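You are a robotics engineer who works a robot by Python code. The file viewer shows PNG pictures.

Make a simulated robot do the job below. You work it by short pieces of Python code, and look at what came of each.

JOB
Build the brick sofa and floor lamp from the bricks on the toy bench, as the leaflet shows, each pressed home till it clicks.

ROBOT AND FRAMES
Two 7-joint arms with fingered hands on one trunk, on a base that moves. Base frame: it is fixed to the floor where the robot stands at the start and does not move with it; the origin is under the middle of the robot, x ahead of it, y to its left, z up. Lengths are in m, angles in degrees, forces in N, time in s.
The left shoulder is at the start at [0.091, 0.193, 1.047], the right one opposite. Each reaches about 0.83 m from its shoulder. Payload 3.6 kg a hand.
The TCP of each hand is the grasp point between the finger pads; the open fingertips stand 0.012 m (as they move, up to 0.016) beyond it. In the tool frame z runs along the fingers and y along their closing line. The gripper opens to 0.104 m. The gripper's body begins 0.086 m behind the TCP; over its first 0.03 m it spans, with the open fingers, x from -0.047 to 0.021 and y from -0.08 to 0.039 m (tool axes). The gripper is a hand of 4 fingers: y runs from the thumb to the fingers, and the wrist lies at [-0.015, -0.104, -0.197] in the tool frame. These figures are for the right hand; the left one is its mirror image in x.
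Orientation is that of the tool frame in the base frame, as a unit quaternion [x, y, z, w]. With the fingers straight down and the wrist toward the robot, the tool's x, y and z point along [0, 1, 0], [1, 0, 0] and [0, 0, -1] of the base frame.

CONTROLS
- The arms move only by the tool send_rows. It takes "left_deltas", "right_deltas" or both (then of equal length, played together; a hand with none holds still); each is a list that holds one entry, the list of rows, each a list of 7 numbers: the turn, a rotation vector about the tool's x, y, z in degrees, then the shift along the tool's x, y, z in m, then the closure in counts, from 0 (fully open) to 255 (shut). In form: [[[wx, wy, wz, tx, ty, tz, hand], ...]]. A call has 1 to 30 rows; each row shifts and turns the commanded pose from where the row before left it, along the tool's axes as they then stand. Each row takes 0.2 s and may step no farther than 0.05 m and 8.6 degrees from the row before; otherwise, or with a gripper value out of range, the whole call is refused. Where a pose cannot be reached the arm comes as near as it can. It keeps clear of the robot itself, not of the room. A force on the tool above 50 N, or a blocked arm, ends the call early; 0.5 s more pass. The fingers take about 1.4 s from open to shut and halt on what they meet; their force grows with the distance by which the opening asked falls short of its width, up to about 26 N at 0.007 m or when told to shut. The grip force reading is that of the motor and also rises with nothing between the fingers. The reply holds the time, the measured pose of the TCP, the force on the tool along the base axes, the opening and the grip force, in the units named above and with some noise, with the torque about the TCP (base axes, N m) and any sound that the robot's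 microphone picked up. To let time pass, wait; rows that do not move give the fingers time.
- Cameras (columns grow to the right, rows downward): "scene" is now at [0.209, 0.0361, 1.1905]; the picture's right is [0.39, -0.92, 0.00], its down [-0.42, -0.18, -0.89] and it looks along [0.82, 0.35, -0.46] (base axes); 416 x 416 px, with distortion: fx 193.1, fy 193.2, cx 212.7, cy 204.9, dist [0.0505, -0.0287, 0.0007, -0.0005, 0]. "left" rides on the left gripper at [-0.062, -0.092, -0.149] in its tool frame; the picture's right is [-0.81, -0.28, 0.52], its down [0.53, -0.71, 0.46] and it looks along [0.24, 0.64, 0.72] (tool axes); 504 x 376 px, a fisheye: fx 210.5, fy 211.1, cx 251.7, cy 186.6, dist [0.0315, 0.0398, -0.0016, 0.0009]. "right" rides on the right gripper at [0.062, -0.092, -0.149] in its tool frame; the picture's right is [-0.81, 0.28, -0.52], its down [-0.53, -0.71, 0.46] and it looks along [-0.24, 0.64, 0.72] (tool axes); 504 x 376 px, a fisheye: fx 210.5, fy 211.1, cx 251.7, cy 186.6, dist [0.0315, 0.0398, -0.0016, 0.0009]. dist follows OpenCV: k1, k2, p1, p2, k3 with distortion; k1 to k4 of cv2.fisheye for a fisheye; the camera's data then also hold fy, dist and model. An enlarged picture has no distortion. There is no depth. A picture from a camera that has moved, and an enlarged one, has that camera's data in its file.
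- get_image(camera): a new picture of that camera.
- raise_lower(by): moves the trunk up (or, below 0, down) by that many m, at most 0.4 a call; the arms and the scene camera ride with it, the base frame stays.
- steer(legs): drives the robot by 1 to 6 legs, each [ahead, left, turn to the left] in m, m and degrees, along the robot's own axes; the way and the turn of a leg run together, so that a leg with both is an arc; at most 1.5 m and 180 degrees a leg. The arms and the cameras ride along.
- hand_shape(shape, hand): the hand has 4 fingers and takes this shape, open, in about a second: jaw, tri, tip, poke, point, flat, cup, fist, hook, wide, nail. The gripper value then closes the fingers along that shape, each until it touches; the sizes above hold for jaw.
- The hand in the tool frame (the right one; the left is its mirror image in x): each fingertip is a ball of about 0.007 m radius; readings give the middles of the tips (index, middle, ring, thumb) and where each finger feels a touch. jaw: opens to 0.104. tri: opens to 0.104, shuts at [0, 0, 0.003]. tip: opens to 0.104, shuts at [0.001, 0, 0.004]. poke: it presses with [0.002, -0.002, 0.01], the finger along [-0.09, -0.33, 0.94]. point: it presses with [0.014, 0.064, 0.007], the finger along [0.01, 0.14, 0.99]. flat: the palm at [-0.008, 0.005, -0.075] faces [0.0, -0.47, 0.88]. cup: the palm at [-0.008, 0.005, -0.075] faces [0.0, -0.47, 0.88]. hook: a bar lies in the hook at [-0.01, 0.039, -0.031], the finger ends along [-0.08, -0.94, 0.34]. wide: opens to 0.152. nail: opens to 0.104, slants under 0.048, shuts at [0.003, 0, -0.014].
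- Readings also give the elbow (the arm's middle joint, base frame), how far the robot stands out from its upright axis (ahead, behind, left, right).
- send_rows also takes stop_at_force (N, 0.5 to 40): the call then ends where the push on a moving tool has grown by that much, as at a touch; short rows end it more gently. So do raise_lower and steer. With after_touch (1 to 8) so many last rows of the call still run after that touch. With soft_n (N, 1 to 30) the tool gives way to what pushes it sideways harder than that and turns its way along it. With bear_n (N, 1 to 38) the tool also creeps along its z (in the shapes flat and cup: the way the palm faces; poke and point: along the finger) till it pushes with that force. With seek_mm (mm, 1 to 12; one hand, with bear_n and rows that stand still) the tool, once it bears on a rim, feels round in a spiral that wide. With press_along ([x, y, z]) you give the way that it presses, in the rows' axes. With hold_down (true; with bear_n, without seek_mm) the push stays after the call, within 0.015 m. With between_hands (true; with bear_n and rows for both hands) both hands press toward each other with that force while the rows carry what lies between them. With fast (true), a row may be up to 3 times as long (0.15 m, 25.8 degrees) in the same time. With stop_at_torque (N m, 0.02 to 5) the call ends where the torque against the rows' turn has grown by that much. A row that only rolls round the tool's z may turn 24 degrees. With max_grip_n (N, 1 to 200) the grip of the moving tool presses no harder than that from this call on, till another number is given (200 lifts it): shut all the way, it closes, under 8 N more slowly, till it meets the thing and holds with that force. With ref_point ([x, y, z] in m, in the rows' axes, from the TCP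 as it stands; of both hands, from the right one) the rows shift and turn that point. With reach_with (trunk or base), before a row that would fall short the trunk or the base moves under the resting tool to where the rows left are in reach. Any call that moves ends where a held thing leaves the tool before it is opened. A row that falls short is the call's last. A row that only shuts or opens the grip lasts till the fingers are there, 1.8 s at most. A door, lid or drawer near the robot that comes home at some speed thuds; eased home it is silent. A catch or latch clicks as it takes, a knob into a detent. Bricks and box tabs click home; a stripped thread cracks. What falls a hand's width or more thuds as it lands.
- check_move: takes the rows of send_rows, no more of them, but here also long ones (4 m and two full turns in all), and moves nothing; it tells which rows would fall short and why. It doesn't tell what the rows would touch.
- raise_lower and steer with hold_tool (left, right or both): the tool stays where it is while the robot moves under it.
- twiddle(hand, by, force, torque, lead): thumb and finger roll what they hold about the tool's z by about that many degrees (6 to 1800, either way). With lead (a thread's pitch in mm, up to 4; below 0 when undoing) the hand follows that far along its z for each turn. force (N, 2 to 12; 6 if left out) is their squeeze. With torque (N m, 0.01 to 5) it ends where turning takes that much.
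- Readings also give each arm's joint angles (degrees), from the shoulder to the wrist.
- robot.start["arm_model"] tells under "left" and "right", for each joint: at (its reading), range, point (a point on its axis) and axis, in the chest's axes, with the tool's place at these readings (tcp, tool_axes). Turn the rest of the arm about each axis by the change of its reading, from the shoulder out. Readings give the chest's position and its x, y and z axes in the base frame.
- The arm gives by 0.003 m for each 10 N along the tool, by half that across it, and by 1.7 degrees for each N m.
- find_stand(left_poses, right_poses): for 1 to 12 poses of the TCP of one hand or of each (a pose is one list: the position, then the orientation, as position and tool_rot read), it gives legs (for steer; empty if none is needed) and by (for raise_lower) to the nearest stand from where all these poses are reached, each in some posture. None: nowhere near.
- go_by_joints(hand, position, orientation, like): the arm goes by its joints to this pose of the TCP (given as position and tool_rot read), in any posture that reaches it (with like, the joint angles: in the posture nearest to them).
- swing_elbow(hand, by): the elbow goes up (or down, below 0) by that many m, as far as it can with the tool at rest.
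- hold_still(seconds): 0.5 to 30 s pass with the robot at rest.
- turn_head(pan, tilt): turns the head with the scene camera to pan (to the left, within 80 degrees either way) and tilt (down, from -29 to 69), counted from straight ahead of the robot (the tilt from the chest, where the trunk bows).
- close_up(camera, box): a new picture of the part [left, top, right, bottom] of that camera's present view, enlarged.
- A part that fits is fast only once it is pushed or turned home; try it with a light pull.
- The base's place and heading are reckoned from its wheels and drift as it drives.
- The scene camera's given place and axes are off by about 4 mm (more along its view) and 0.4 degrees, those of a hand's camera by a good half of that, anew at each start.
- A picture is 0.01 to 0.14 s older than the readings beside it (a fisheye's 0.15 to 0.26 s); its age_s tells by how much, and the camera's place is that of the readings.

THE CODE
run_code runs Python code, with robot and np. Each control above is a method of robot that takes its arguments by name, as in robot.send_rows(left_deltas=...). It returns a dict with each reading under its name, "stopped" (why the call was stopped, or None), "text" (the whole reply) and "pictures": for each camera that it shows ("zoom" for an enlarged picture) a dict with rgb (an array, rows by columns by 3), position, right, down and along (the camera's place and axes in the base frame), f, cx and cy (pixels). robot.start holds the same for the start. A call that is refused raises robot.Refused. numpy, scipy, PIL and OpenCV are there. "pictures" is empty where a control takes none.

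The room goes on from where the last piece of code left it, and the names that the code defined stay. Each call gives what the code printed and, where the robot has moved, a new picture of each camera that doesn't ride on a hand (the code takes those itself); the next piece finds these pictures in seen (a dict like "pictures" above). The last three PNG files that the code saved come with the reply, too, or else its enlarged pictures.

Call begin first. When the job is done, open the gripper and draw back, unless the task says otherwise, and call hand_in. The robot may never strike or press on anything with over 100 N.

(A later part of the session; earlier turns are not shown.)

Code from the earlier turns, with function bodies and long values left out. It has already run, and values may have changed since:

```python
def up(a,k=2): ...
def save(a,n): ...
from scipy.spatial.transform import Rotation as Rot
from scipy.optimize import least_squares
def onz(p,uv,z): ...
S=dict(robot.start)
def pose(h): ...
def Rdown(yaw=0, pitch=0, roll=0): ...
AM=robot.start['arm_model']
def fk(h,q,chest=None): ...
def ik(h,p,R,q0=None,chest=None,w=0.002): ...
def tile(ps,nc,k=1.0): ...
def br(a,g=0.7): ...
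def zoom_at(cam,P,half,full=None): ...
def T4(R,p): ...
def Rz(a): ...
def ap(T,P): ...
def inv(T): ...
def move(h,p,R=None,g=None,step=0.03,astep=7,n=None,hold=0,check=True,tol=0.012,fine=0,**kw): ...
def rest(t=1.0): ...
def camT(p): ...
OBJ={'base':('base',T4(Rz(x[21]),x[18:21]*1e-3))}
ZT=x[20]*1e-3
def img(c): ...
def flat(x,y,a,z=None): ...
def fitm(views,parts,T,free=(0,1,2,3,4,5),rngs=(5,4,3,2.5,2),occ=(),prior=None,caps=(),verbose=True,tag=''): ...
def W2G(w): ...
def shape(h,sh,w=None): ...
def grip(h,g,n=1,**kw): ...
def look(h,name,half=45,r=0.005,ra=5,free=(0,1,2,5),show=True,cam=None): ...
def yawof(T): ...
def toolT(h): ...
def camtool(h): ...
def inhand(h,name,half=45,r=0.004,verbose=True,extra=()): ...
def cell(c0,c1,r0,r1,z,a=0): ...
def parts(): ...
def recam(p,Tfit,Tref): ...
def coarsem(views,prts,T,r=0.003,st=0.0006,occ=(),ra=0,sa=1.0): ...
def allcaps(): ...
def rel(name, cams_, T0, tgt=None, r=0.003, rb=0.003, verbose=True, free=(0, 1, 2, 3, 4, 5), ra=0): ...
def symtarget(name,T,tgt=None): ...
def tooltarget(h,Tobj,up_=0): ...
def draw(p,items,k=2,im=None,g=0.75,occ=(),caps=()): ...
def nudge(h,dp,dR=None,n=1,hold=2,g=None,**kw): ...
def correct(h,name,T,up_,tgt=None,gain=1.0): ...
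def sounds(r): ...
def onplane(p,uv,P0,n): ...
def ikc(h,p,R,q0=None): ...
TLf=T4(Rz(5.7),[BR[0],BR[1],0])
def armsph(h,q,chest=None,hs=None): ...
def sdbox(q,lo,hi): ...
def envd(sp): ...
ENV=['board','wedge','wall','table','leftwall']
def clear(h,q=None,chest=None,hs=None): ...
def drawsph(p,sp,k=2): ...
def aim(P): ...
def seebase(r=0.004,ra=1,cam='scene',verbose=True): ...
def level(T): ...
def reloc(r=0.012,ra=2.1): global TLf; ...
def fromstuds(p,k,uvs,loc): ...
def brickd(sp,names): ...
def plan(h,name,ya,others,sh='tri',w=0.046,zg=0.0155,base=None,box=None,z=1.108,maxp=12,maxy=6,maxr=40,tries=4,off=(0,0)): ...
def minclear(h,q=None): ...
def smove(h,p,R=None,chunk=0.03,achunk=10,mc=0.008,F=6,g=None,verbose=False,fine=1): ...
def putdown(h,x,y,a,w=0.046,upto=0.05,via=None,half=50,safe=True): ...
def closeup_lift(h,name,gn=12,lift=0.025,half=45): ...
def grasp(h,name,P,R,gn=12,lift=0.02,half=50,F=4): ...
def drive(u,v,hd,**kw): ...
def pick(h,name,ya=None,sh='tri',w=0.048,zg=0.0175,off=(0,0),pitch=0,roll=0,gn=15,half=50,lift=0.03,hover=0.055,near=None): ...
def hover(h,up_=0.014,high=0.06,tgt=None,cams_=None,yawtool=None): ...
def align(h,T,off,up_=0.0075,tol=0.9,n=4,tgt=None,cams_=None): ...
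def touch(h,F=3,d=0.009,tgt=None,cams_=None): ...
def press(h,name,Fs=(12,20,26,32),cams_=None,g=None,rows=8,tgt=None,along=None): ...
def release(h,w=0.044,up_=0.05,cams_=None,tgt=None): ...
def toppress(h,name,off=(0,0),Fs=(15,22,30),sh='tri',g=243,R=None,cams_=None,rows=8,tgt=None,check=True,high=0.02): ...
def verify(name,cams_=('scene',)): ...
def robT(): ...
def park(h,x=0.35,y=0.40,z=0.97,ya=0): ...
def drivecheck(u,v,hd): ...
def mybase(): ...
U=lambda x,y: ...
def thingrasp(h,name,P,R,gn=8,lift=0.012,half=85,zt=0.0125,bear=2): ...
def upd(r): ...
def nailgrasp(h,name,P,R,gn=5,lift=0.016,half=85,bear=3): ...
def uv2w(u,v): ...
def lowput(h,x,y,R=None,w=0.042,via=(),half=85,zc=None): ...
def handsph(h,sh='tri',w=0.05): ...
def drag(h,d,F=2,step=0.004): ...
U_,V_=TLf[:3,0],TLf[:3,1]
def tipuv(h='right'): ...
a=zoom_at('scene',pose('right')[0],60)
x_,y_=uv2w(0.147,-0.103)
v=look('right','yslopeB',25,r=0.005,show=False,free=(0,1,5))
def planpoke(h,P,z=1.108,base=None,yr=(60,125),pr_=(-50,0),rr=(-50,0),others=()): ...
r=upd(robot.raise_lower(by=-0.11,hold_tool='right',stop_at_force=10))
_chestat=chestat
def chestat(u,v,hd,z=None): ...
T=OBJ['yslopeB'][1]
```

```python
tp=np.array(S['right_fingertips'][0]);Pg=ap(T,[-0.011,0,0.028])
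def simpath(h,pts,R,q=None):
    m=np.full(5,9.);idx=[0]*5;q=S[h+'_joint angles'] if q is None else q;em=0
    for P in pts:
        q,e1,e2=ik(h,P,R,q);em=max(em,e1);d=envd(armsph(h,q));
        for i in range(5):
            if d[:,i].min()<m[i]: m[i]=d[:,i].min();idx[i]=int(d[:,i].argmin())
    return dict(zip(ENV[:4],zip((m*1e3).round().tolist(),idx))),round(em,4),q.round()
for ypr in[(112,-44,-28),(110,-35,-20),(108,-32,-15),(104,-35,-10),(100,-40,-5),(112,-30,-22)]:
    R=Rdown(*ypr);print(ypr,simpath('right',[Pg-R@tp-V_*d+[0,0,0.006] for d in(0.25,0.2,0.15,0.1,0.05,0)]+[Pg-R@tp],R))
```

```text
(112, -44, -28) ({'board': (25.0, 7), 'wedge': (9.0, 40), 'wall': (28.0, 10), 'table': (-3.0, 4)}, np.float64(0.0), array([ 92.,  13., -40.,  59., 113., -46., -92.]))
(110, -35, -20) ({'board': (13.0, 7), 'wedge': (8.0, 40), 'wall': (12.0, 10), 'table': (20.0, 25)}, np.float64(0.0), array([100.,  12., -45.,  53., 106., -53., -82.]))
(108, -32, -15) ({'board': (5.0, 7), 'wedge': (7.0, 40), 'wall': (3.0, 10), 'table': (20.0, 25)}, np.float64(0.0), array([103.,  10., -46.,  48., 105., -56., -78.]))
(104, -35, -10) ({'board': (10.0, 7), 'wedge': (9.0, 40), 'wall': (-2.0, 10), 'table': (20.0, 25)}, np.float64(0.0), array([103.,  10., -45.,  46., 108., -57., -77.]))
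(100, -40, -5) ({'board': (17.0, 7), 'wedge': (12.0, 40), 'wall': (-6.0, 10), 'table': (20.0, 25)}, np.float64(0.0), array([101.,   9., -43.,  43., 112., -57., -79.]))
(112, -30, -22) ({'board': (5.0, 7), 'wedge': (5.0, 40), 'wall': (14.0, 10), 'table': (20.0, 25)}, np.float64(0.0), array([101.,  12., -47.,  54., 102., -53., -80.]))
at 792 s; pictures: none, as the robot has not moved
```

```python
def minclear(h,q=None):
    sp=armsph(h,S[h+'_joint angles'] if q is None else q);d=envd(sp);d[sp[:,3]<0.0255,3]=1;i=np.unravel_index(d.argmin(),d.shape);return round(float(d.min()),4),ENV[i[1]],int(i[0])
R=Rdown(112,-42,-28)
r=upd(robot.swing_elbow(hand='right',by=0.03));print(S['right_joint angles'],S['right_elbow'])
smove('right',Pg-R@tp-V_*0.3-U_*0.015+[0,0,0.025],R,fine=0,verbose=True)
smove('right',Pg-R@tp-V_*0.08+[0,0,0.01],R,fine=0,verbose=True);rest();print(clear('right'),tipuv())
v=look('right','yslopeB',35,r=0.005,free=(0,1,2,5));pr=img('right');save(br(up(pr['rgb'],2)),'h.png')
```

```text
[75.7, 81.8, -37.0, 101.0, 127.3, -43.4, -78.5] [0.6862, -0.3746, 0.9571]
   [ 75.  75. -35.  96. 132. -47. -85.] (0.078, 'wall', 37) [0.3 1.6 0.8]
   [ 76.  68. -34.  91. 135. -52. -90.] (0.0688, 'wall', 37) [-0.6 -1.9 -0.3]
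   [ 79.  61. -35.  84. 138. -57. -95.] (0.0577, 'wall', 37) [-0.6  1.3 -0.2]
   [  80.   54.  -34.   76.  140.  -63. -100.] (0.0416, 'table', 4) [ 0.  -1.3 -0.1]
smove ok; least clearance 42 mm [  80.   54.  -34.   76.  140.  -63. -100.]
   [ 83.  52. -37.  77. 139. -59. -99.] (0.0411, 'wall', 10) [0.  0.2 1.5]
   [ 84.  49. -39.  77. 137. -57. -98.] (0.0354, 'table', 4) [ 1.9  1.5 -0.9]
   [ 85.  46. -40.  78. 134. -54. -96.] (0.0308, 'table', 4) [-1.  -0.5  0.5]
   [ 86.  43. -41.  78. 131. -51. -94.] (0.0258, 'table', 4) [ 1.6 -0.6 -0.9]
   [ 89.  40. -45.  77. 130. -49. -93.] (0.0269, 'table', 4) [-0.8 -1.1 -0.7]
   [ 90.  36. -46.  75. 128. -48. -93.] (0.0232, 'table', 4) [-1.4  1.7 -0.2]
   [ 91.  32. -47.  72. 126. -46. -92.] (0.0218, 'table', 4) [1.6 0.4 0.7]
   [ 93.  30. -49.  70. 126. -44. -92.] (0.0236, 'table', 4) [ 0.1 -1.3 -1.1]
smove ok; least clearance 22 mm [ 93.  30. -49.  70. 126. -44. -92.]
{'board': (78, 40), 'wedge': (33, 16), 'wall': (30, 10), 'table': (24, 4), 'leftwall': (812, 25)} [0.2382 0.1478 0.7966]
coarse 0.58 0.0 [-1.6  4.  -0. ]
  yslopeB n [106] med 0.27 inl 0.90 dx [ 9.83 -7.96  1.75  0.87]
yslopeB p [998.9 331.7 761.7] yaw -61.49 tilt [0. 0.]
at 813 s; pictures: scene, look.png, h.png
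```

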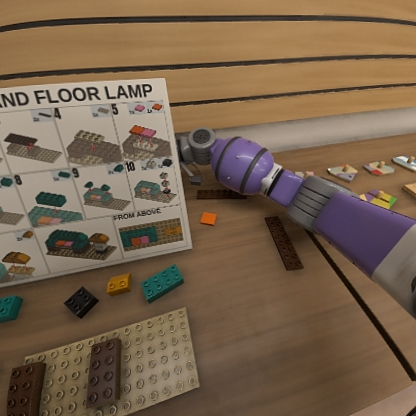

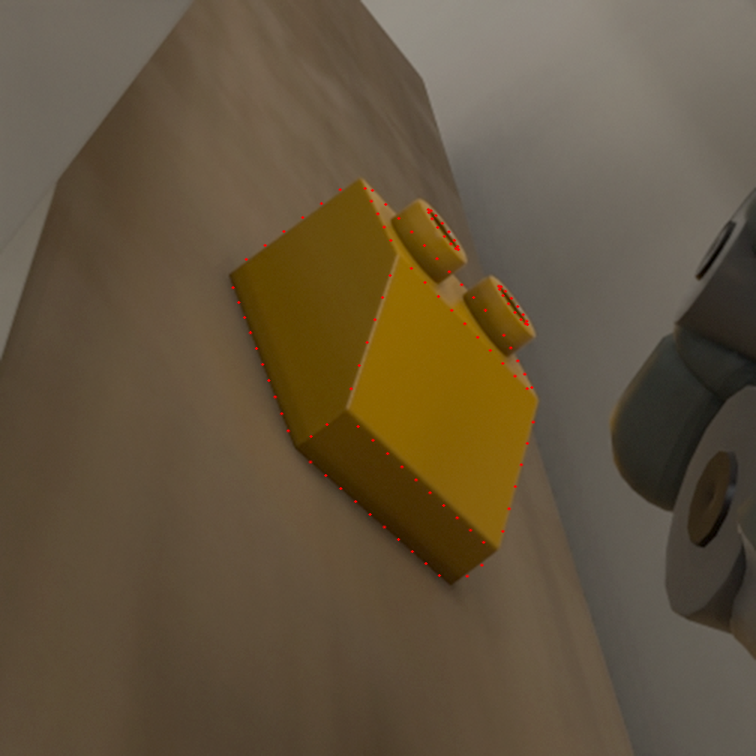

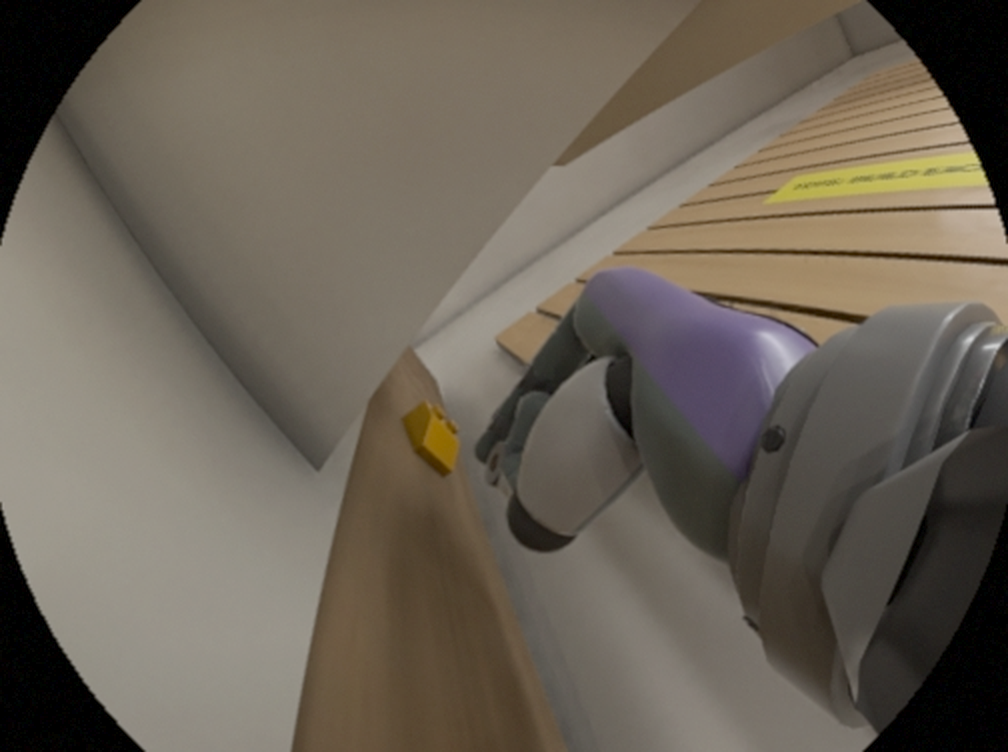

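```python
r=upd(robot.swing_elbow(hand='right',by=0.025));print(S['right_joint angles'],S['right_elbow'],clear('right'))
T=OBJ['yslopeB'][1];T[2,3]=ZT;Pg=ap(T,[-0.0115,0,0.028])
smove('right',Pg-R@tp+[0,0,0.009],R,chunk=0.02,verbose=True,mc=0.005);rest();print(clear('right'))
v=look('right','yslopeB',35,r=0.004,free=(0,1,2,5));T=OBJ['yslopeB'][1];print('tip in slope frame',ap(inv(T),pose('right')[0]+pose('right')[1]@tp)*1e3)
pr=img('right');save(br(up(pr['rgb'],2)),'h.png')
```

```text
[98.1, 32.5, -59.6, 70.5, 137.6, -39.3, -97.3] [0.805, -0.1551, 0.8652] {'board': (78, 40), 'wedge': (36, 16), 'wall': (28, 10), 'table': (29, 40), 'leftwall': (812, 25)}
   [100.  30. -62.  69. 138. -38. -98.] (0.0283, 'wall', 10) [-1.5  0.7  1.2]
   [101.  28. -62.  67. 137. -37. -97.] (0.028, 'wall', 10) [0.5 1.2 1.1]
   [100.  25. -62.  65. 136. -37. -98.] (0.0263, 'table', 40) [ 0.9 -0.5 -1.9]
   [101.  22. -62.  63. 135. -36. -97.] (0.0182, 'wedge', 40) [ 0.6 -0.9  1.2]
smove ok; least clearance 18 mm [101.  22. -62.  62. 135. -36. -97.]
{'board': (35, 8), 'wedge': (17, 40), 'wall': (28, 10), 'table': (28, 40), 'leftwall': (739, 25)}
coarse 0.54 0.0 [-2.4 -0.8 -0. ]
  yslopeB n [95] med 0.39 inl 0.94 dx [-2.17  2.69 -0.61 -0.01]
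yslopeB p [998.3 336.6 759.3] yaw -61.50 tilt [0. 0.]
tip in slope frame [-7.4151 -2.59   37.4995]
at 820 s; pictures: scene, look.png, h.png
```

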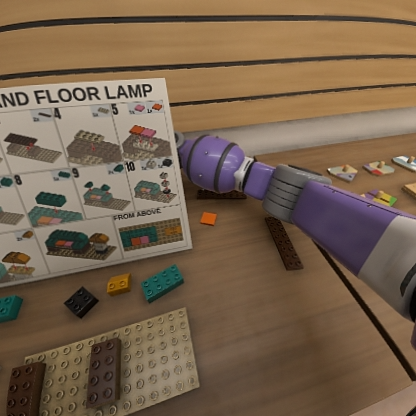

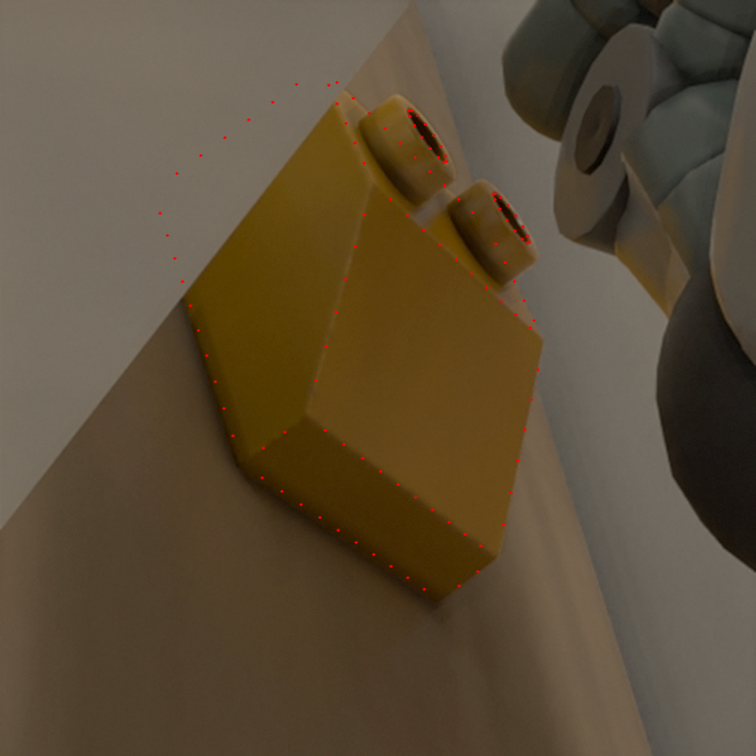

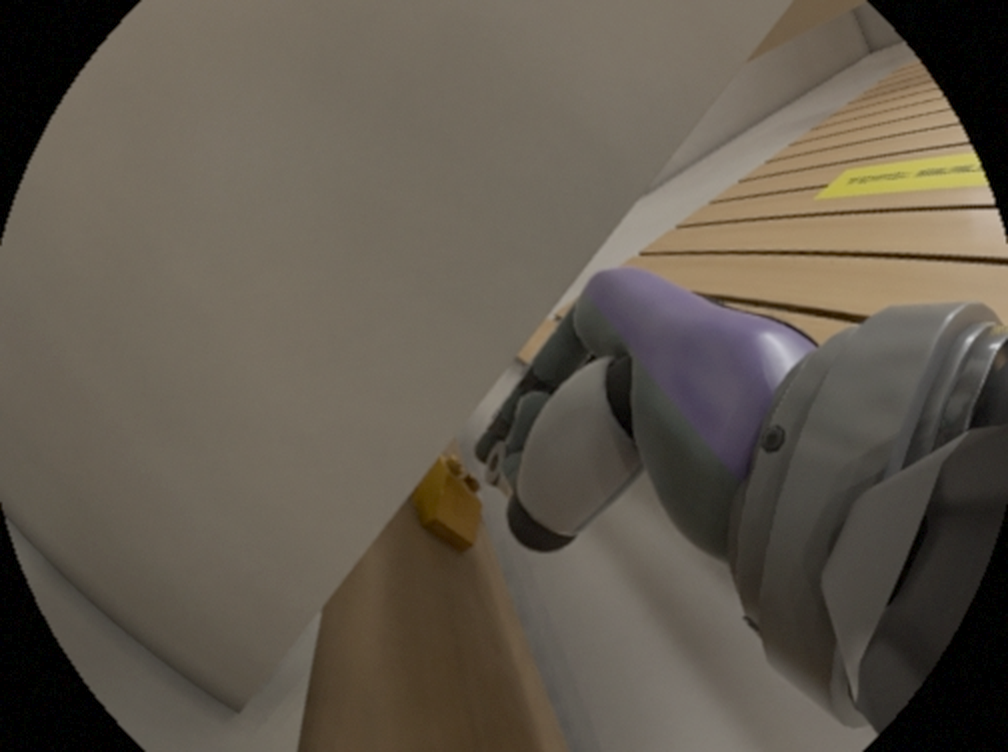

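```python
nudge('right',T[:3,:3]@np.array([-0.004,0.0025,0]),stop_at_force=4)
r=nudge('right',[0,0,-0.013],n=12,hold=0,stop_at_force=2);print(bool(r['stopped']),ap(inv(T),pose('right')[0]+pose('right')[1]@tp)*1e3,S.get('right_touch'),clear('right'))
if r['stopped']:
    drag('right',-0.05*V_,F=2,step=0.003);rest(0.8);print(S.get('right_touch'),clear('right'))
    OBJ['yslopeB']=('slope',T4(np.eye(3),-0.05*V_)@T);v=look('right','yslopeB',40,r=0.007,ra=10)
```

```text
False [-12.4596  -0.995   25.3981] None {'board': (37, 8), 'wedge': (13, 40), 'wall': (29, 10), 'table': (14, 40), 'leftwall': (732, 25)}
at 823 s; pictures: scene
```

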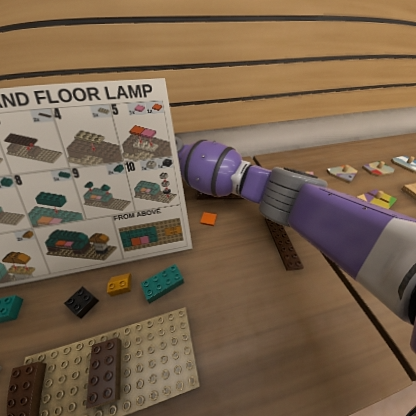

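```python
rest(0.8);print(S['right_mean force'],S.get('right_touch'),S['right_fingertips'])
v=look('right','yslopeB',40,r=0.007,ra=10);T=OBJ['yslopeB'][1];print('tip in slope frame',ap(inv(T),pose('right')[0]+pose('right')[1]@tp)*1e3)
```

```text
[-0.11, 0.02, 0.67] [[0.003, -0.0053, 0.0047], None, None, None] [[0.0022, -0.0001, 0.0033], [-0.009, -0.0047, -0.0464], [-0.0248, -0.0071, -0.0556], [0.0057, -0.0038, -0.0411]]
coarse 0.17 2.5 [-1.6  7.2 -0. ]
  yslopeB n [29] med 0.21 inl 1.00 dx [-1.68  2.7  -0.48 -3.31]
yslopeB p [1005.4  344.3  758.9] yaw -62.32 tilt [0. 0.]
tip in slope frame [ -9.128  -10.9362  26.3724]
at 824 s; pictures: scene, look.png
```

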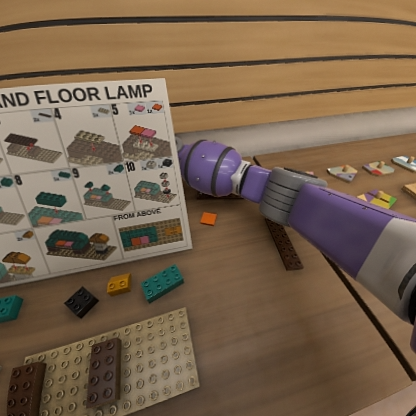

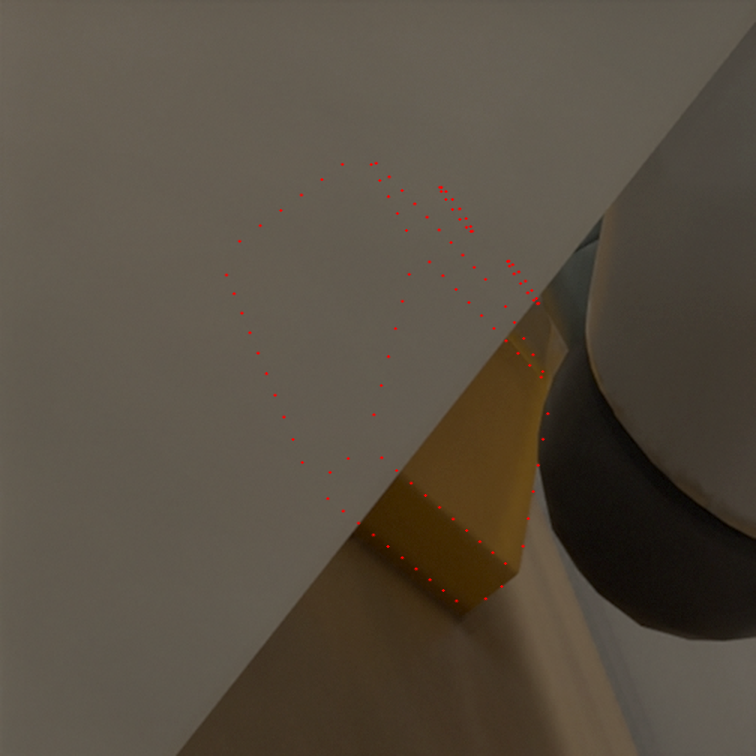

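```python
T=flat(0.9983,0.3366,-61.5)
drag('right',-0.05*V_,F=1.5,step=0.003);rest(0.8);print(S.get('right_touch'),clear('right'),tipuv())
OBJ['yslopeB']=('slope',T4(np.eye(3),-0.05*V_)@T);v=look('right','yslopeB',40,r=0.007,ra=15)
```

```text
drag None [  5.8 -50.3  -4.8] [0.1, -1.0, 0.8] None
None {'board': (67, 8), 'wedge': (25, 15), 'wall': (29, 10), 'table': (12, 40), 'leftwall': (784, 25)} [0.2365 0.1759 0.7802]
coarse 0.31 2.5 [ 4.8  4.8 -0. ]
  yslopeB n [56] med 0.37 inl 0.88 dx [ 0.65 -1.25  0.31  1.93]
yslopeB p [1009.5  283.8  760.3] yaw -57.07 tilt [0. 0.]
at 829 s; pictures: scene, look.png
```

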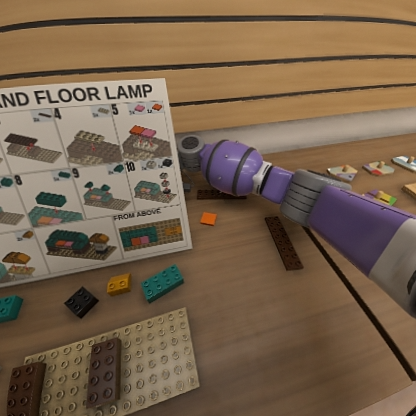

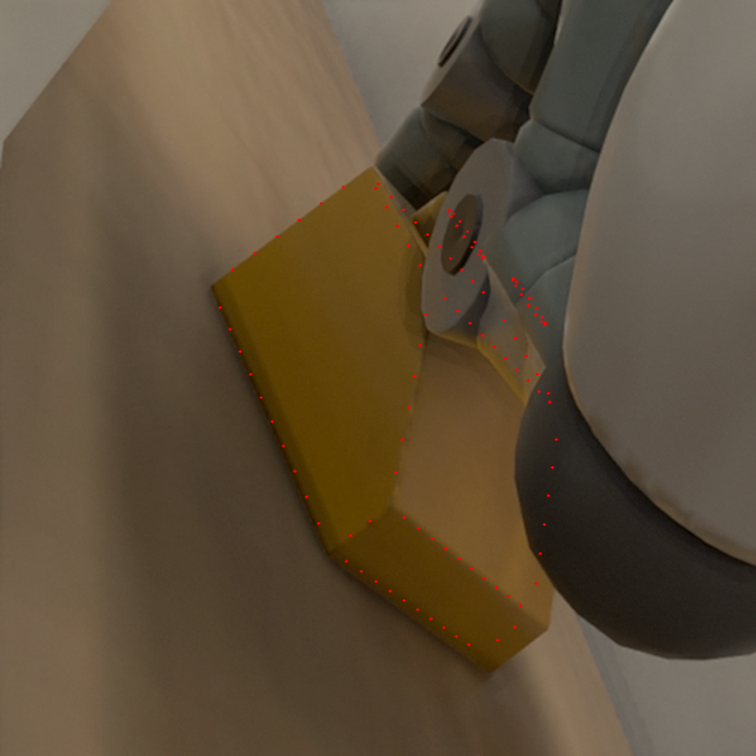

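```python
for i in range(4):
    d=-0.04*V_-0.002*U_+[0,0,0.7795-tipuv()[2]];p0=pose('right')[0]
    r=move('right',p0+d,R,step=0.003,stop_at_force=4);rest(0.8);dd=pose('right')[0]-p0;dd[2]=0
    OBJ['yslopeB']=('slope',T4(np.eye(3),dd)@OBJ['yslopeB'][1]);v=look('right','yslopeB',40,r=0.005,ra=10);T=OBJ['yslopeB'][1]
    tl=ap(inv(T),pose('right')[0]+pose('right')[1]@tp)*1e3;print(r['stopped'],'tip',tl.round(1),'uv',ap(inv(TLf),T[:3,3]),minclear('right'))
    if r['stopped'] or abs(tl[1])>11 or minclear('right')[0]<0.008: break
```

```text
coarse 0.13 10.0 [ 5.6 -2.4 -0. ]
  yslopeB n [29] med 0.50 inl 0.72 dx [-0.19  0.75 -0.   -0.41]
yslopeB p [1012.4  239.1  760.3] yaw -47.48 tilt [0. 0.]
None tip [-23.2   2.6  21.6] uv [0.2451 0.116  0.7603] (0.0105, 'table', 40)
coarse 0.13 -7.5 [ 5.6  1.6 -0. ]
  yslopeB n [34] med 0.44 inl 0.76 dx [ 0.67  0.07 -0.06 -2.  ]
yslopeB p [1020.   194.6  760.2] yaw -56.98 tilt [0. 0.]
None tip [-29.2  -3.8  21.2] uv [0.2478 0.0709 0.7602] (0.0098, 'table', 40)
coarse 0.22 7.5 [-4.8  5.6 -0. ]
  yslopeB n [19] med 0.30 inl 0.84 dx [-0.82  2.36 -0.36 -2.57]
yslopeB p [1025.9  164.6  759.8] yaw -52.05 tilt [0. 0.]
None tip [-24.3  -9.6  19.3] uv [0.2505 0.0404 0.7598] (0.0078, 'table', 40)
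at 841 s; pictures: scene, look.png
```

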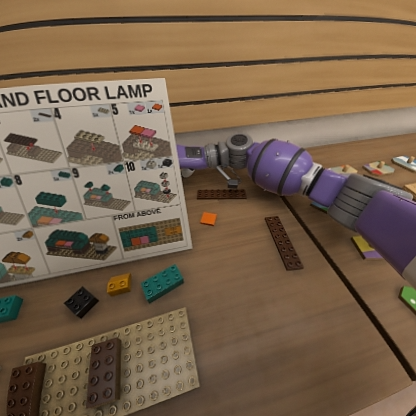

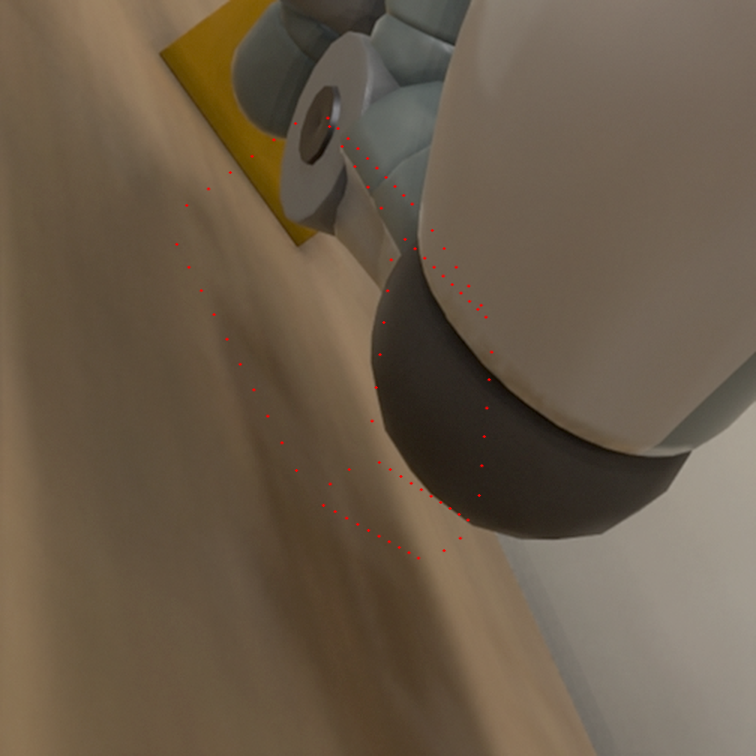

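```python
move('right',pose('right')[0]+[0,0,0.03],step=0.004,stop_at_force=4)
smove('right',pose('right')[0]-0.03*V_+[0,0,0.01],fine=0);rest();print(tipuv())
pr=img('right');v=zoom_at('right',list(uv2w(0.255,0.12))+[0.77],50,pr);save(br(tile([pr,v],2,1.7)),'h.png')
v2=look('right','bplateA',45,r=0.004,ra=5,cam='scene',free=(0,1,5))
```

```text
smove ok; least clearance 37 mm [ 91.  48. -50.  79. 141. -49. -97.]
[0.2312 0.0239 0.8185]
coarse 0.74 0.0 [ 0.  0. -0.]
  bplateA n [461] med 0.22 inl 0.93 dx [ 0.01 -0.09  0.01]
bplateA p [937.1  14.7 759.9] yaw 83.94 tilt [0. 0.]
at 847 s; pictures: scene, h.png, look.png
```

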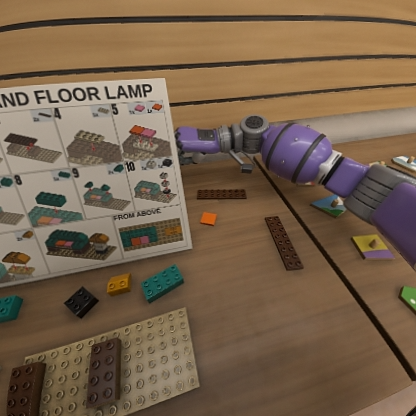

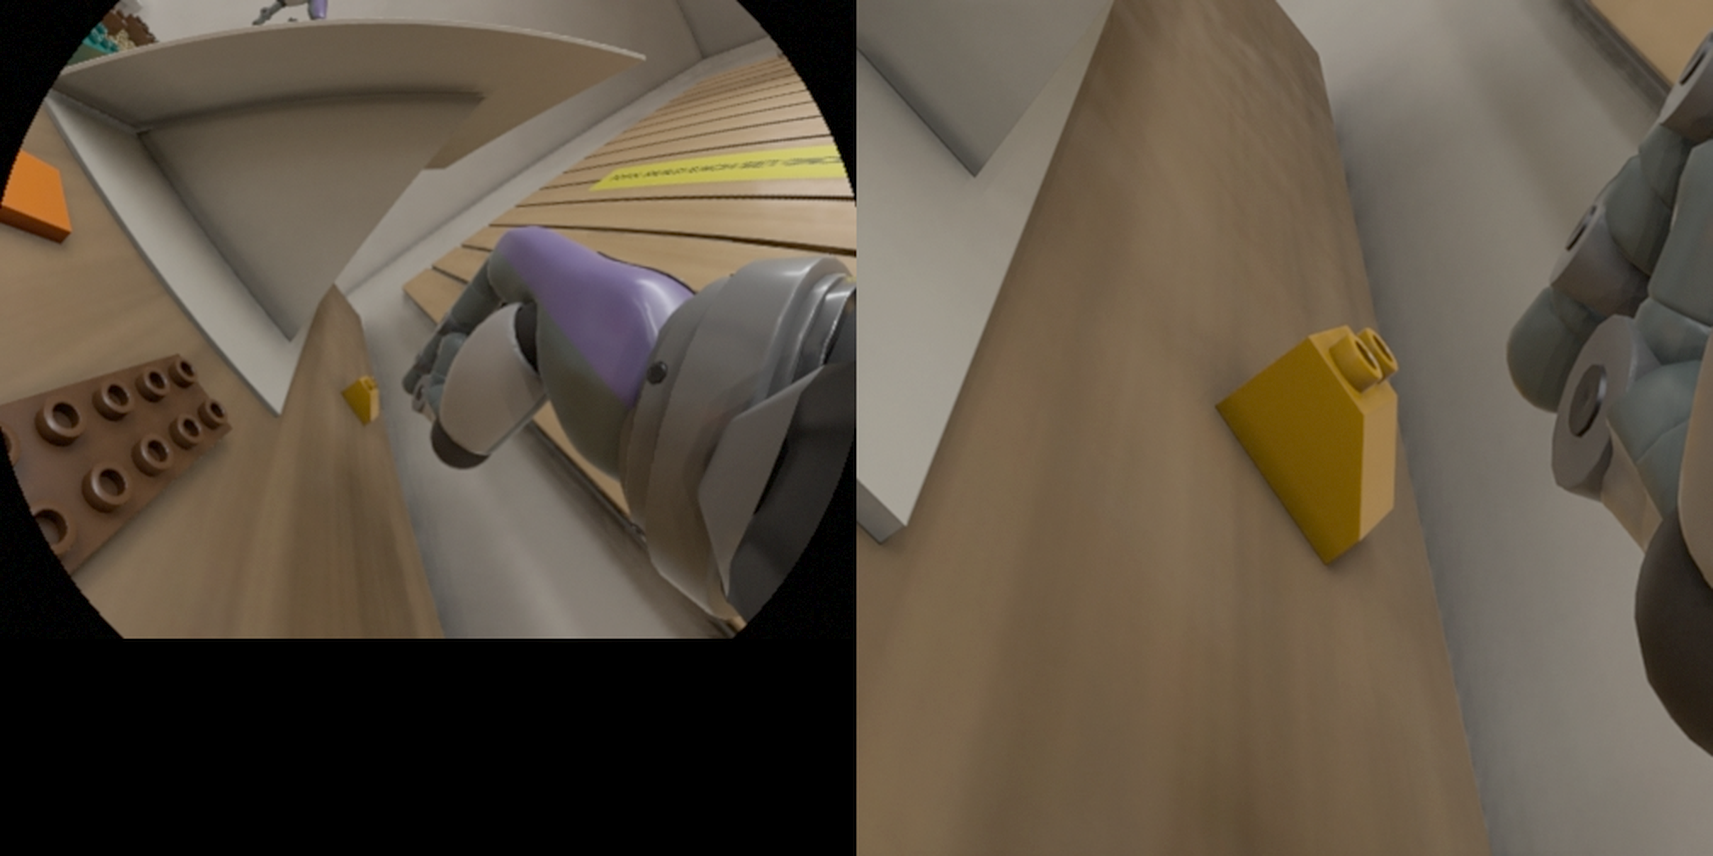

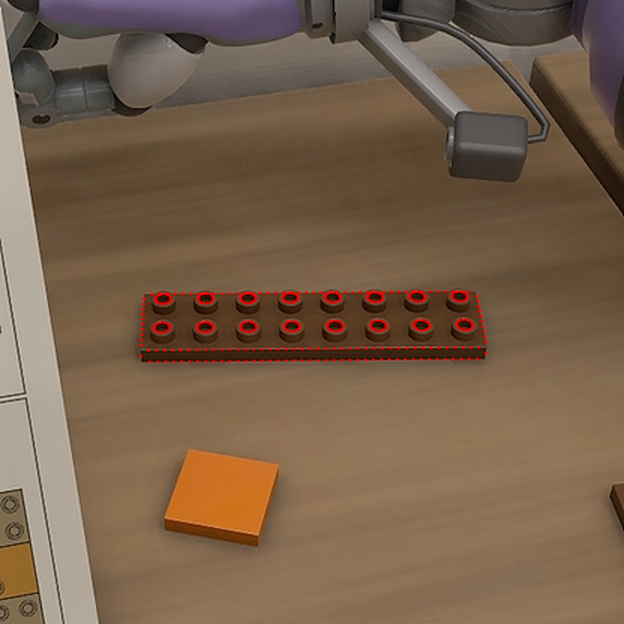

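```python
U=lambda x,y:((x-857)/1.7,y/1.7)
A=onz(v,U(1216,406),ZT);B=onz(v,U(1328,565),ZT);print(np.linalg.norm(B-A));e=(B-A)/np.linalg.norm(B-A);c=(A+B)/2+0.016*np.array([-e[1],e[0],0])
OBJ['yslopeB']=('slope',flat(c[0],c[1],np.degrees(np.arctan2(e[1],e[0]))));v=look('right','yslopeB',35,r=0.004,ra=10);T=OBJ['yslopeB'][1];print(ap(inv(TLf),T[:3,3]))
for z_ in(None,1.058): plan('right','yslopeB',yawof(T)+90,[],base=mybase(),tries=3,sh='tip',zg=0.017,maxp=10,maxy=8,maxr=45,z=z_,off=(-0.005,0))
```

```text
0.03149963279637295
coarse 0.80 0.0 [ 0.  0. -0.]
  yslopeB n [109] med 0.39 inl 0.89 dx [ 0.35 -3.45  0.63 -1.3 ]
yslopeB p [1027.8  235.5  760.6] yaw -18.18 tilt [0. 0.]
[0.26   0.1107 0.7606]
yslopeB right ya 72 cost 18.9 err 0.7 q [115.  32. -75.  76.  84. -48. -21.] ypr [  8. -10.  -9.] base [-0.429 -0.012 14.528] {'board': (13, 43), 'wedge': (39, 43), 'wall': (7, 21), 'table': (1, 29), 'leftwall': (799, 32)} bricks 1000
yslopeB right ya 72 cost 20.4 err 0.7 q [109.  29. -79.  69.  88. -41. -29.] ypr [  8. -10.  -9.] base [-0.429 -0.012 14.528] {'board': (13, 43), 'wedge': (40, 43), 'wall': (7, 21), 'table': (1, 29), 'leftwall': (799, 32)} bricks 1000
at 847 s; pictures: look.png
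```

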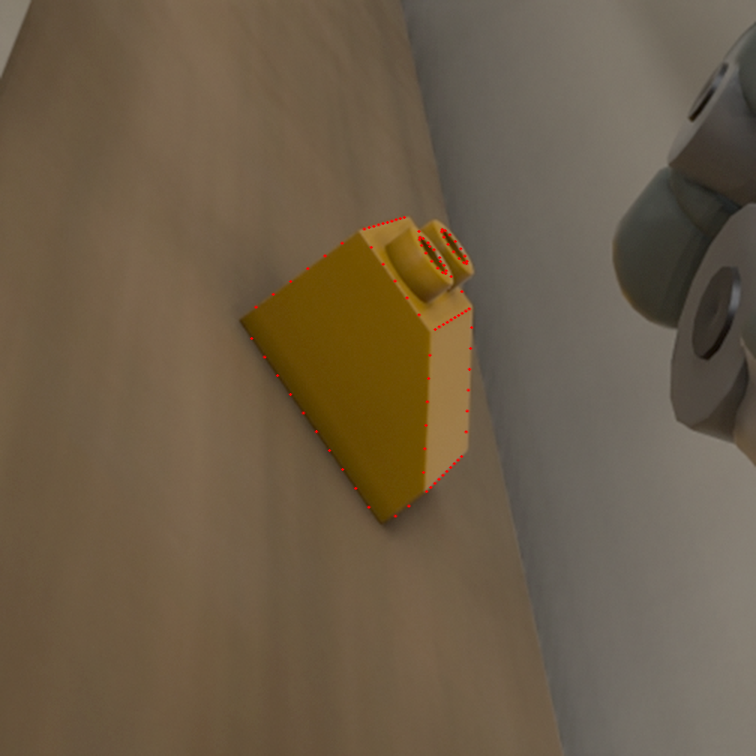

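```python
x_=plan('right','yslopeB',yawof(T)+90,[],base=mybase(),tries=3,sh='tip',zg=0.017,maxp=10,maxy=16,maxr=45,z=None,off=(-0.005,0))
smove('right',pose('right')[0]-0.09*V_-0.01*U_+[0,0,0.01],Rdown(100,-25,-24),fine=0)
shape('right','tip',0.048)
Rg=Rdown(yawof(T)+90+15,-10,-20);Pg=ap(T,[-0.007,0,0.0172])
print(simpath('right',[Pg-V_*d+[0,0,0.022] for d in(0.18,0.14,0.1,0.05,0)]+[Pg],Rg))
Rg=Rdown(yawof(T)+90+15,-10,-25)
print(simpath('right',[Pg-V_*d+[0,0,0.022] for d in(0.18,0.14,0.1,0.05,0)]+[Pg],Rg))
```

```text
yslopeB right ya 72 cost 15.2 err 0.4 q [114.  32. -74.  77.  86. -47. -32.] ypr [ 16. -10. -15.] base [-0.429 -0.012 14.528] {'board': (19, 43), 'wedge': (45, 15), 'wall': (14, 40), 'table': (1, 29), 'leftwall': (799, 32)} bricks 1000
smove ok; least clearance 47 mm [102.  66. -61.  93. 127. -44. -77.]
({'board': (-5.0, 10), 'wedge': (32.0, 14), 'wall': (19.0, 40), 'table': (2.0, 29)}, np.float64(0.0), array([115.,  34., -77.,  83.,  76., -43., -23.]))
({'board': (-17.0, 10), 'wedge': (23.0, 14), 'wall': (23.0, 40), 'table': (2.0, 29)}, np.float64(0.0), array([112.,  35., -74.,  87.,  65., -44., -18.]))
at 855 s; pictures: scene
```

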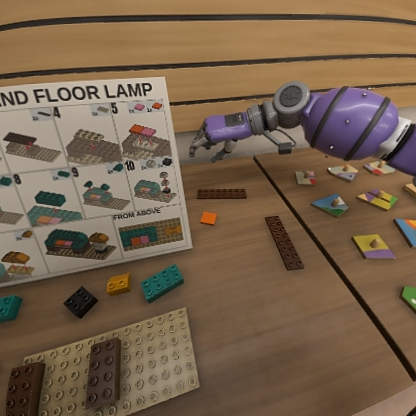

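```python
for ro in(-10,-14):
    for pt in(-10,-18):
        Rg=Rdown(yawof(T)+90+15,pt,ro);print(ro,pt,simpath('right',[Pg-V_*d+[0,0,0.018] for d in(0.18,0.14,0.1,0.05,0)],Rg),simpath('right',[Pg],Rg)[0])
pr=img('right');save(br(up(pr['rgb'],2)),'h.png')
```

```text
-10 -10 ({'board': (12.0, 43), 'wedge': (51.0, 43), 'wall': (11.0, 21), 'table': (20.0, 29)}, np.float64(0.0), array([120.,  32., -79.,  73.,  95., -48., -33.])) {'board': (21.0, 43), 'wedge': (51.0, 15), 'wall': (11.0, 21), 'table': (2.0, 29)}
-10 -18 ({'board': (20.0, 43), 'wedge': (54.0, 15), 'wall': (12.0, 21), 'table': (15.0, 29)}, np.float64(0.0), array([117.,  36., -78.,  77., 101., -40., -37.])) {'board': (29.0, 43), 'wedge': (49.0, 15), 'wall': (12.0, 21), 'table': (-3.0, 29)}
-14 -10 ({'board': (7.0, 43), 'wedge': (48.0, 14), 'wall': (15.0, 40), 'table': (20.0, 29)}, np.float64(0.0), array([119.,  33., -78.,  78.,  89., -46., -29.])) {'board': (16.0, 43), 'wedge': (43.0, 14), 'wall': (15.0, 40), 'table': (2.0, 29)}
-14 -18 ({'board': (14.0, 43), 'wedge': (47.0, 15), 'wall': (16.0, 40), 'table': (15.0, 29)}, np.float64(0.0), array([116.,  37., -78.,  81.,  93., -37., -32.])) {'board': (23.0, 43), 'wedge': (42.0, 15), 'wall': (16.0, 40), 'table': (-3.0, 29)}
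at 855 s; pictures: h.png
```

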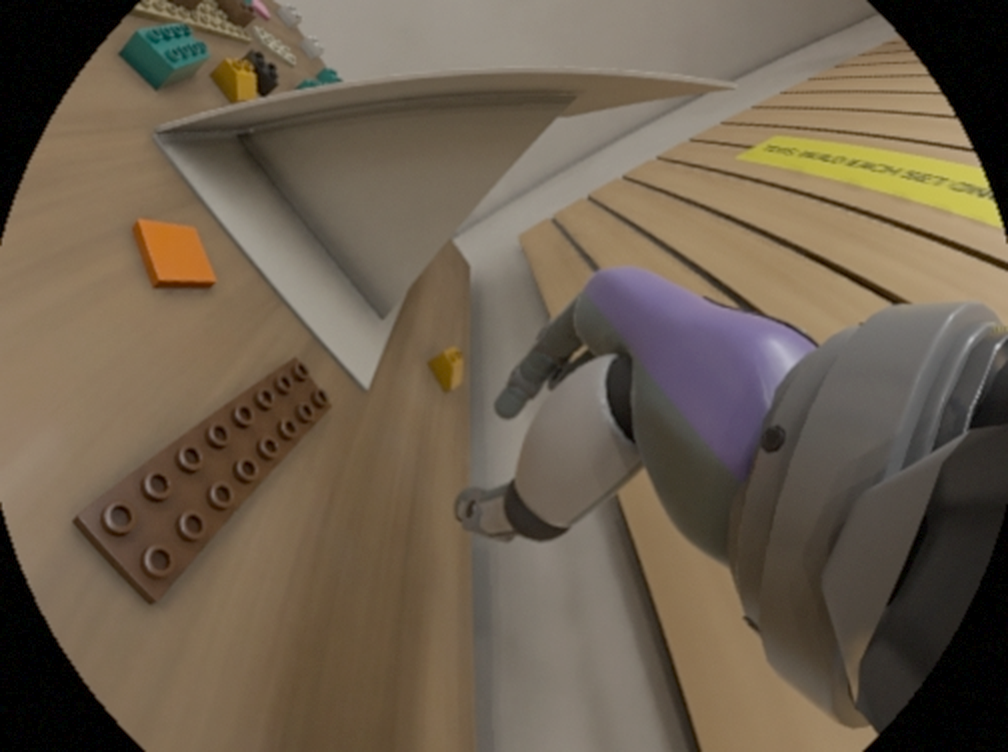

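```python
Ra=Rdown(yawof(T)+90+15,-17,-11)
smove('right',Pg-V_*0.13-U_*0.01+[0,0,0.025],Ra,fine=0,verbose=True)
smove('right',Pg-V_*0.04+[0,0,0.018],Ra,fine=0,verbose=True);rest();v=look('right','yslopeB',40,r=0.004,ra=5);T=OBJ['yslopeB'][1];T[2,3]=ZT;Pg=ap(T,[-0.0065,0,0.0172])
smove('right',Pg+[0,0,0.018],Ra,chunk=0.02,verbose=True);rest();v=look('right','yslopeB',45,r=0.004,ra=5);print(clear('right'))
```

```text
[106.  62. -65.  92. 119. -44. -66.] (0.0449, 'wall', 40) [0.7 0.7 3. ]
   [109.  58. -68.  90. 113. -45. -56.] (0.0344, 'wall', 40) [ 0.1  0.4 -1.3]
   [112.  54. -71.  87. 108. -46. -48.] (0.0253, 'wall', 21) [-2.9 -1.1 -1. ]
smove ok; least clearance 25 mm [112.  54. -71.  87. 108. -46. -48.]
   [113.  51. -73.  86. 107. -44. -46.] (0.0218, 'wall', 21) [ 0.1  0.2 -1.6]
   [114.  48. -74.  84. 105. -44. -44.] (0.0169, 'wall', 21) [ 1.4 -0.8  2.4]
   [114.  44. -74.  82. 102. -43. -42.] (0.0149, 'wall', 21) [2.1 0.2 0. ]
   [115.  41. -76.  81.  99. -42. -38.] (0.0134, 'wall', 21) [-2.   2.1  0.1]
smove ok; least clearance 13 mm [115.  41. -76.  81.  99. -42. -38.]
coarse 0.85 0.0 [-2.4  0.  -0. ]
  yslopeB n [123] med 0.28 inl 0.93 dx [ 0.28  0.81 -0.46  0.07]
yslopeB p [1026.   236.9  760.1] yaw -18.11 tilt [0. 0.]
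   [116.  38. -77.  79.  98. -41. -36.] (0.0136, 'wall', 21) [ 0.8 -1.  -0.9]
   [116.  35. -77.  77.  98. -41. -36.] (0.0133, 'wall', 21) [0.5 2.1 0.2]
smove ok; least clearance 13 mm [116.  36. -77.  78.  97. -41. -35.]
coarse 0.68 0.0 [ 0.8  0.8 -0. ]
  yslopeB n [104] med 0.19 inl 0.91 dx [-0.26 -1.36  0.82 -0.09]
yslopeB p [1026.3  236.2  760.8] yaw -18.20 tilt [0. 0.]
{'board': (16, 43), 'wedge': (51, 15), 'wall': (15, 21), 'table': (16, 29), 'leftwall': (805, 32)}
at 870 s; pictures: scene, look.png
```

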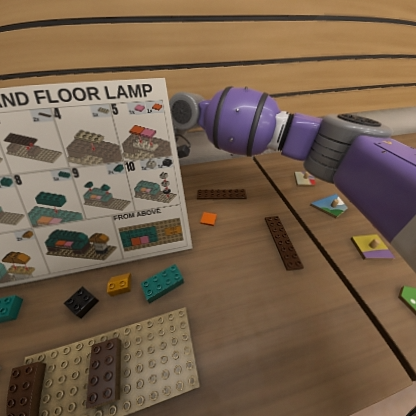

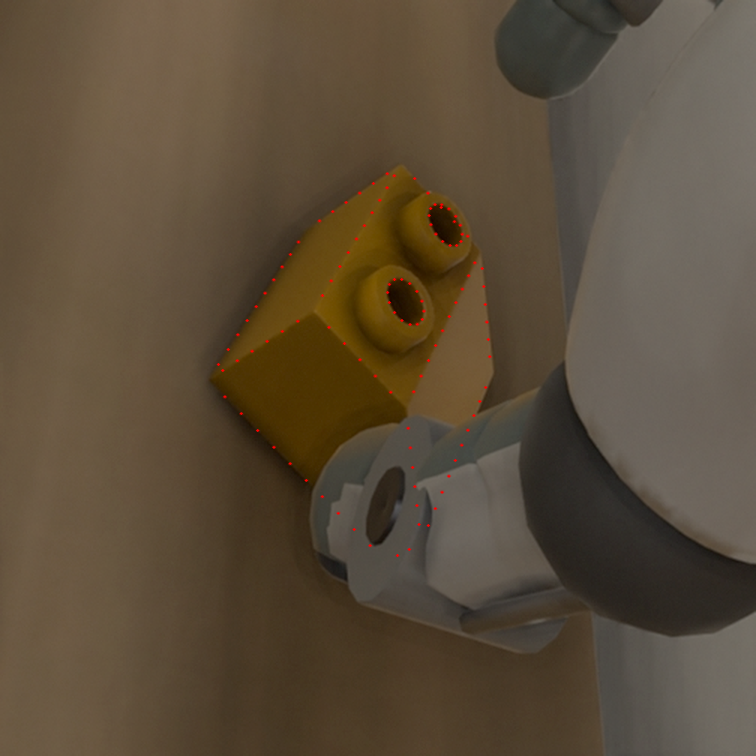

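```python
T=OBJ['yslopeB'][1];T[2,3]=ZT;Pg=ap(T,[-0.0048,0,0.0168]);Rg=Rdown(yawof(T)+90+12,-9,-10);print(simpath('right',[Pg+[0,0,0.008],Pg],Rg))
r=move('right',Pg+[0,0,0.008],Rg,step=0.003,astep=2,stop_at_force=4);print(r['stopped'],(pose('right')[0]-Pg)*1e3,clear('right'))
if not r['stopped']:
    r=move('right',Pg,Rg,step=0.003,stop_at_force=3);print(r['stopped'],(pose('right')[0]-Pg)*1e3,clear('right'))
    if pose('right')[0][2]-Pg[2]<0.003: v=closeup_lift('right','yslopeB',lift=0.008)
```

```text
({'board': (13.0, 43), 'wedge': (43.0, 43), 'wall': (9.0, 21), 'table': (1.0, 29)}, np.float64(0.0), array([120.,  31., -82.,  74.,  92., -45., -28.]))
None [ 0.4113 -0.7989  6.3523] {'board': (15, 43), 'wedge': (44, 43), 'wall': (8, 21), 'table': (8, 29), 'leftwall': (798, 32)}
None [0.3113 0.5011 0.1523] {'board': (16, 43), 'wedge': (41, 43), 'wall': (9, 21), 'table': (1, 29), 'leftwall': (796, 32)}
width 0.0287 force 12.3 [[0.0005, 0.0158, 0.0026], None, None, [0.0005, -0.0163, 0.0031]] [0.25, -0.1, -0.17] ['stops so far: 3']
lifted: width 0.0287 [-0.2, 0.08, 0.07] ['stops so far: 3']
coarse 0.66 2.5 [0.  0.  1.6]
  yslopeB n [94] med 0.26 inl 0.82 dx [ 0.42  1.61 -0.89  1.18  0.1   0.91]
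yslopeB p [1025.6  236.9  769.2] yaw -14.78 tilt [-0.21 -1.17] in tool [-2.3 -2.5 16.7]
at 876 s; pictures: scene, look.png
```

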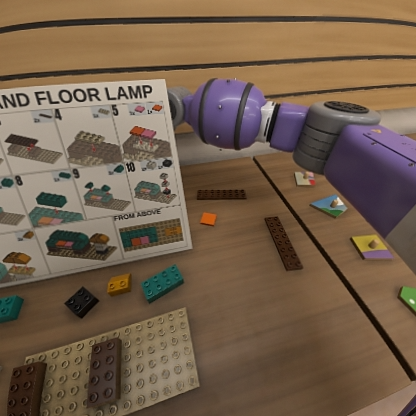

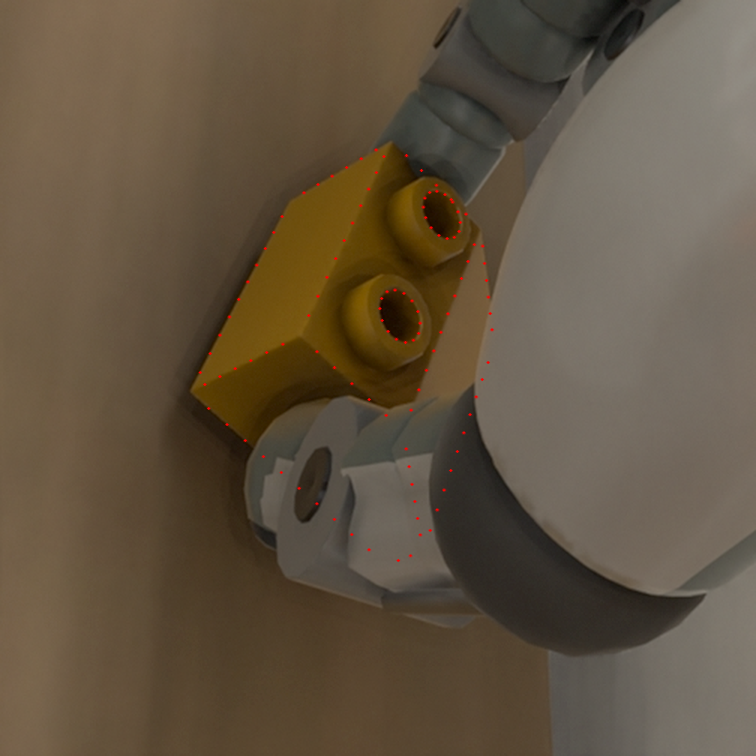

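```python
smove('right',pose('right')[0]-0.06*V_-0.002*U_+[0,0,0.004],chunk=0.02,fine=0,mc=0.004)
smove('right',pose('right')[0]-0.13*V_-0.015*U_+[0,0,0.02],fine=0)
smove('right',list(uv2w(0.15,-0.12))+[0.85],Rdown(70,-9,-10),chunk=0.05,fine=0)
r=upd(robot.raise_lower(by=0.12,hold_tool='right'));print(r['stopped'],S['chest position'])
x_,y_=uv2w(-0.03,-0.065);print(x_,y_)
v=putdown('right',x_,y_,-40,half=45)
```

```text
smove ok; least clearance 10 mm [119.  41. -80.  80.  95. -48. -31.]
smove ok; least clearance 15 mm [119.  60. -77.  89. 106. -53. -43.]
smove ok; least clearance 53 mm [121.  79. -75. 118.  92. -51. -13.]
None [0.4154, 0.0581, 1.1164]
0.7586654153035345 0.02915084724518205
Traceback (most recent call last):
  File "code105", line 7, in <module>
    v=putdown('right',x_,y_,-40,half=45)
  File "code59", line 6, in putdown
    smove(h,p,R,chunk=0.05,achunk=15,fine=0);move(h,p-[0,0,0.04],R,step=0.005,stop_at_force=3)
    ~~~~~^^^^^^^^^^^^^^^^^^^^^^^^^^^^^^^^^^^
  File "code57", line 11, in smove
    r=move(h,pi,Ri,g=g,step=0.006,astep=2,stop_at_force=F);c=minclear(h);lowest=min(lowest,c[0])
  File "code27", line 7, in move
    if not t.startswith('every row'): raise Bad(t)
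                                      ^^^^^^^^^^^^
Bad: right hand would fall short: row 1, 2, 3, 4, 5, 6, 7, 8, 9 (row 1: joint 4 at its end (1 is at the shoulder); short by 0.003 m and 0.0 degrees; the last pose is in reach with the trunk moved by 0.1 m; with reach_with the robot looks for a place from which the rows are in reach)
right fingertips at the last pose, as now bent (base frame): [[0.764, 0.051, 0.824], [0.746, 0.024, 0.883], [0.758, 0.014, 0.892], [0.743, 0.015, 0.819]]
at 902 s; pictures: scene
```

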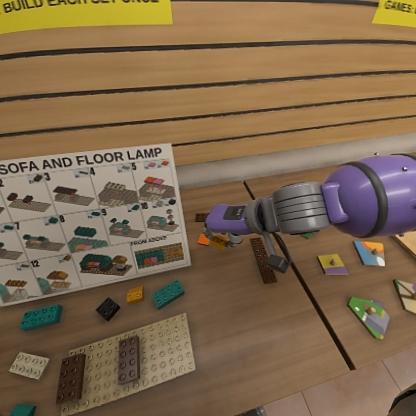

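```python
move('right',pose('right')[0]+[0.03,-0.02,0.03],step=0.008)
drive(-0.54,0.0,5);reloc();print(mybase())
x_,y_=uv2w(-0.05,-0.075);v=putdown('right',x_,y_,-40,half=45)
```

```text
drive None now u,v,hd [-0.537 -0.001] 5.2 ['stops so far: 3']
  base n [1395, 1370] med 0.24 inl 0.98 dx [ 0.33 -0.16 -0.15  0.  ]
base z 0.7595595282706761
shift [ 2.1 -0.1  0. ] yaw -0.01
(np.float64(-0.539343342940189), np.float64(-0.0010124376003384714), np.float64(5.235464093048865))
smove ok; least clearance 77 mm [ 97.  61. -84. 129.  40. -49.  31.]
touch True at dz 1.3 [-0.4, -0.1, 1.3]
['stops so far: 3']
coarse 0.87 0.0 [ 1.6  0.  -0. ]
  yslopeB n [123] med 0.24 inl 0.96 dx [ 0.23 -0.07 -0.01  0.11]
yslopeB p [744.   17.9 759.9] yaw -39.86 tilt [0. 0.]
at 923 s; pictures: scene, base.png, look.png
```

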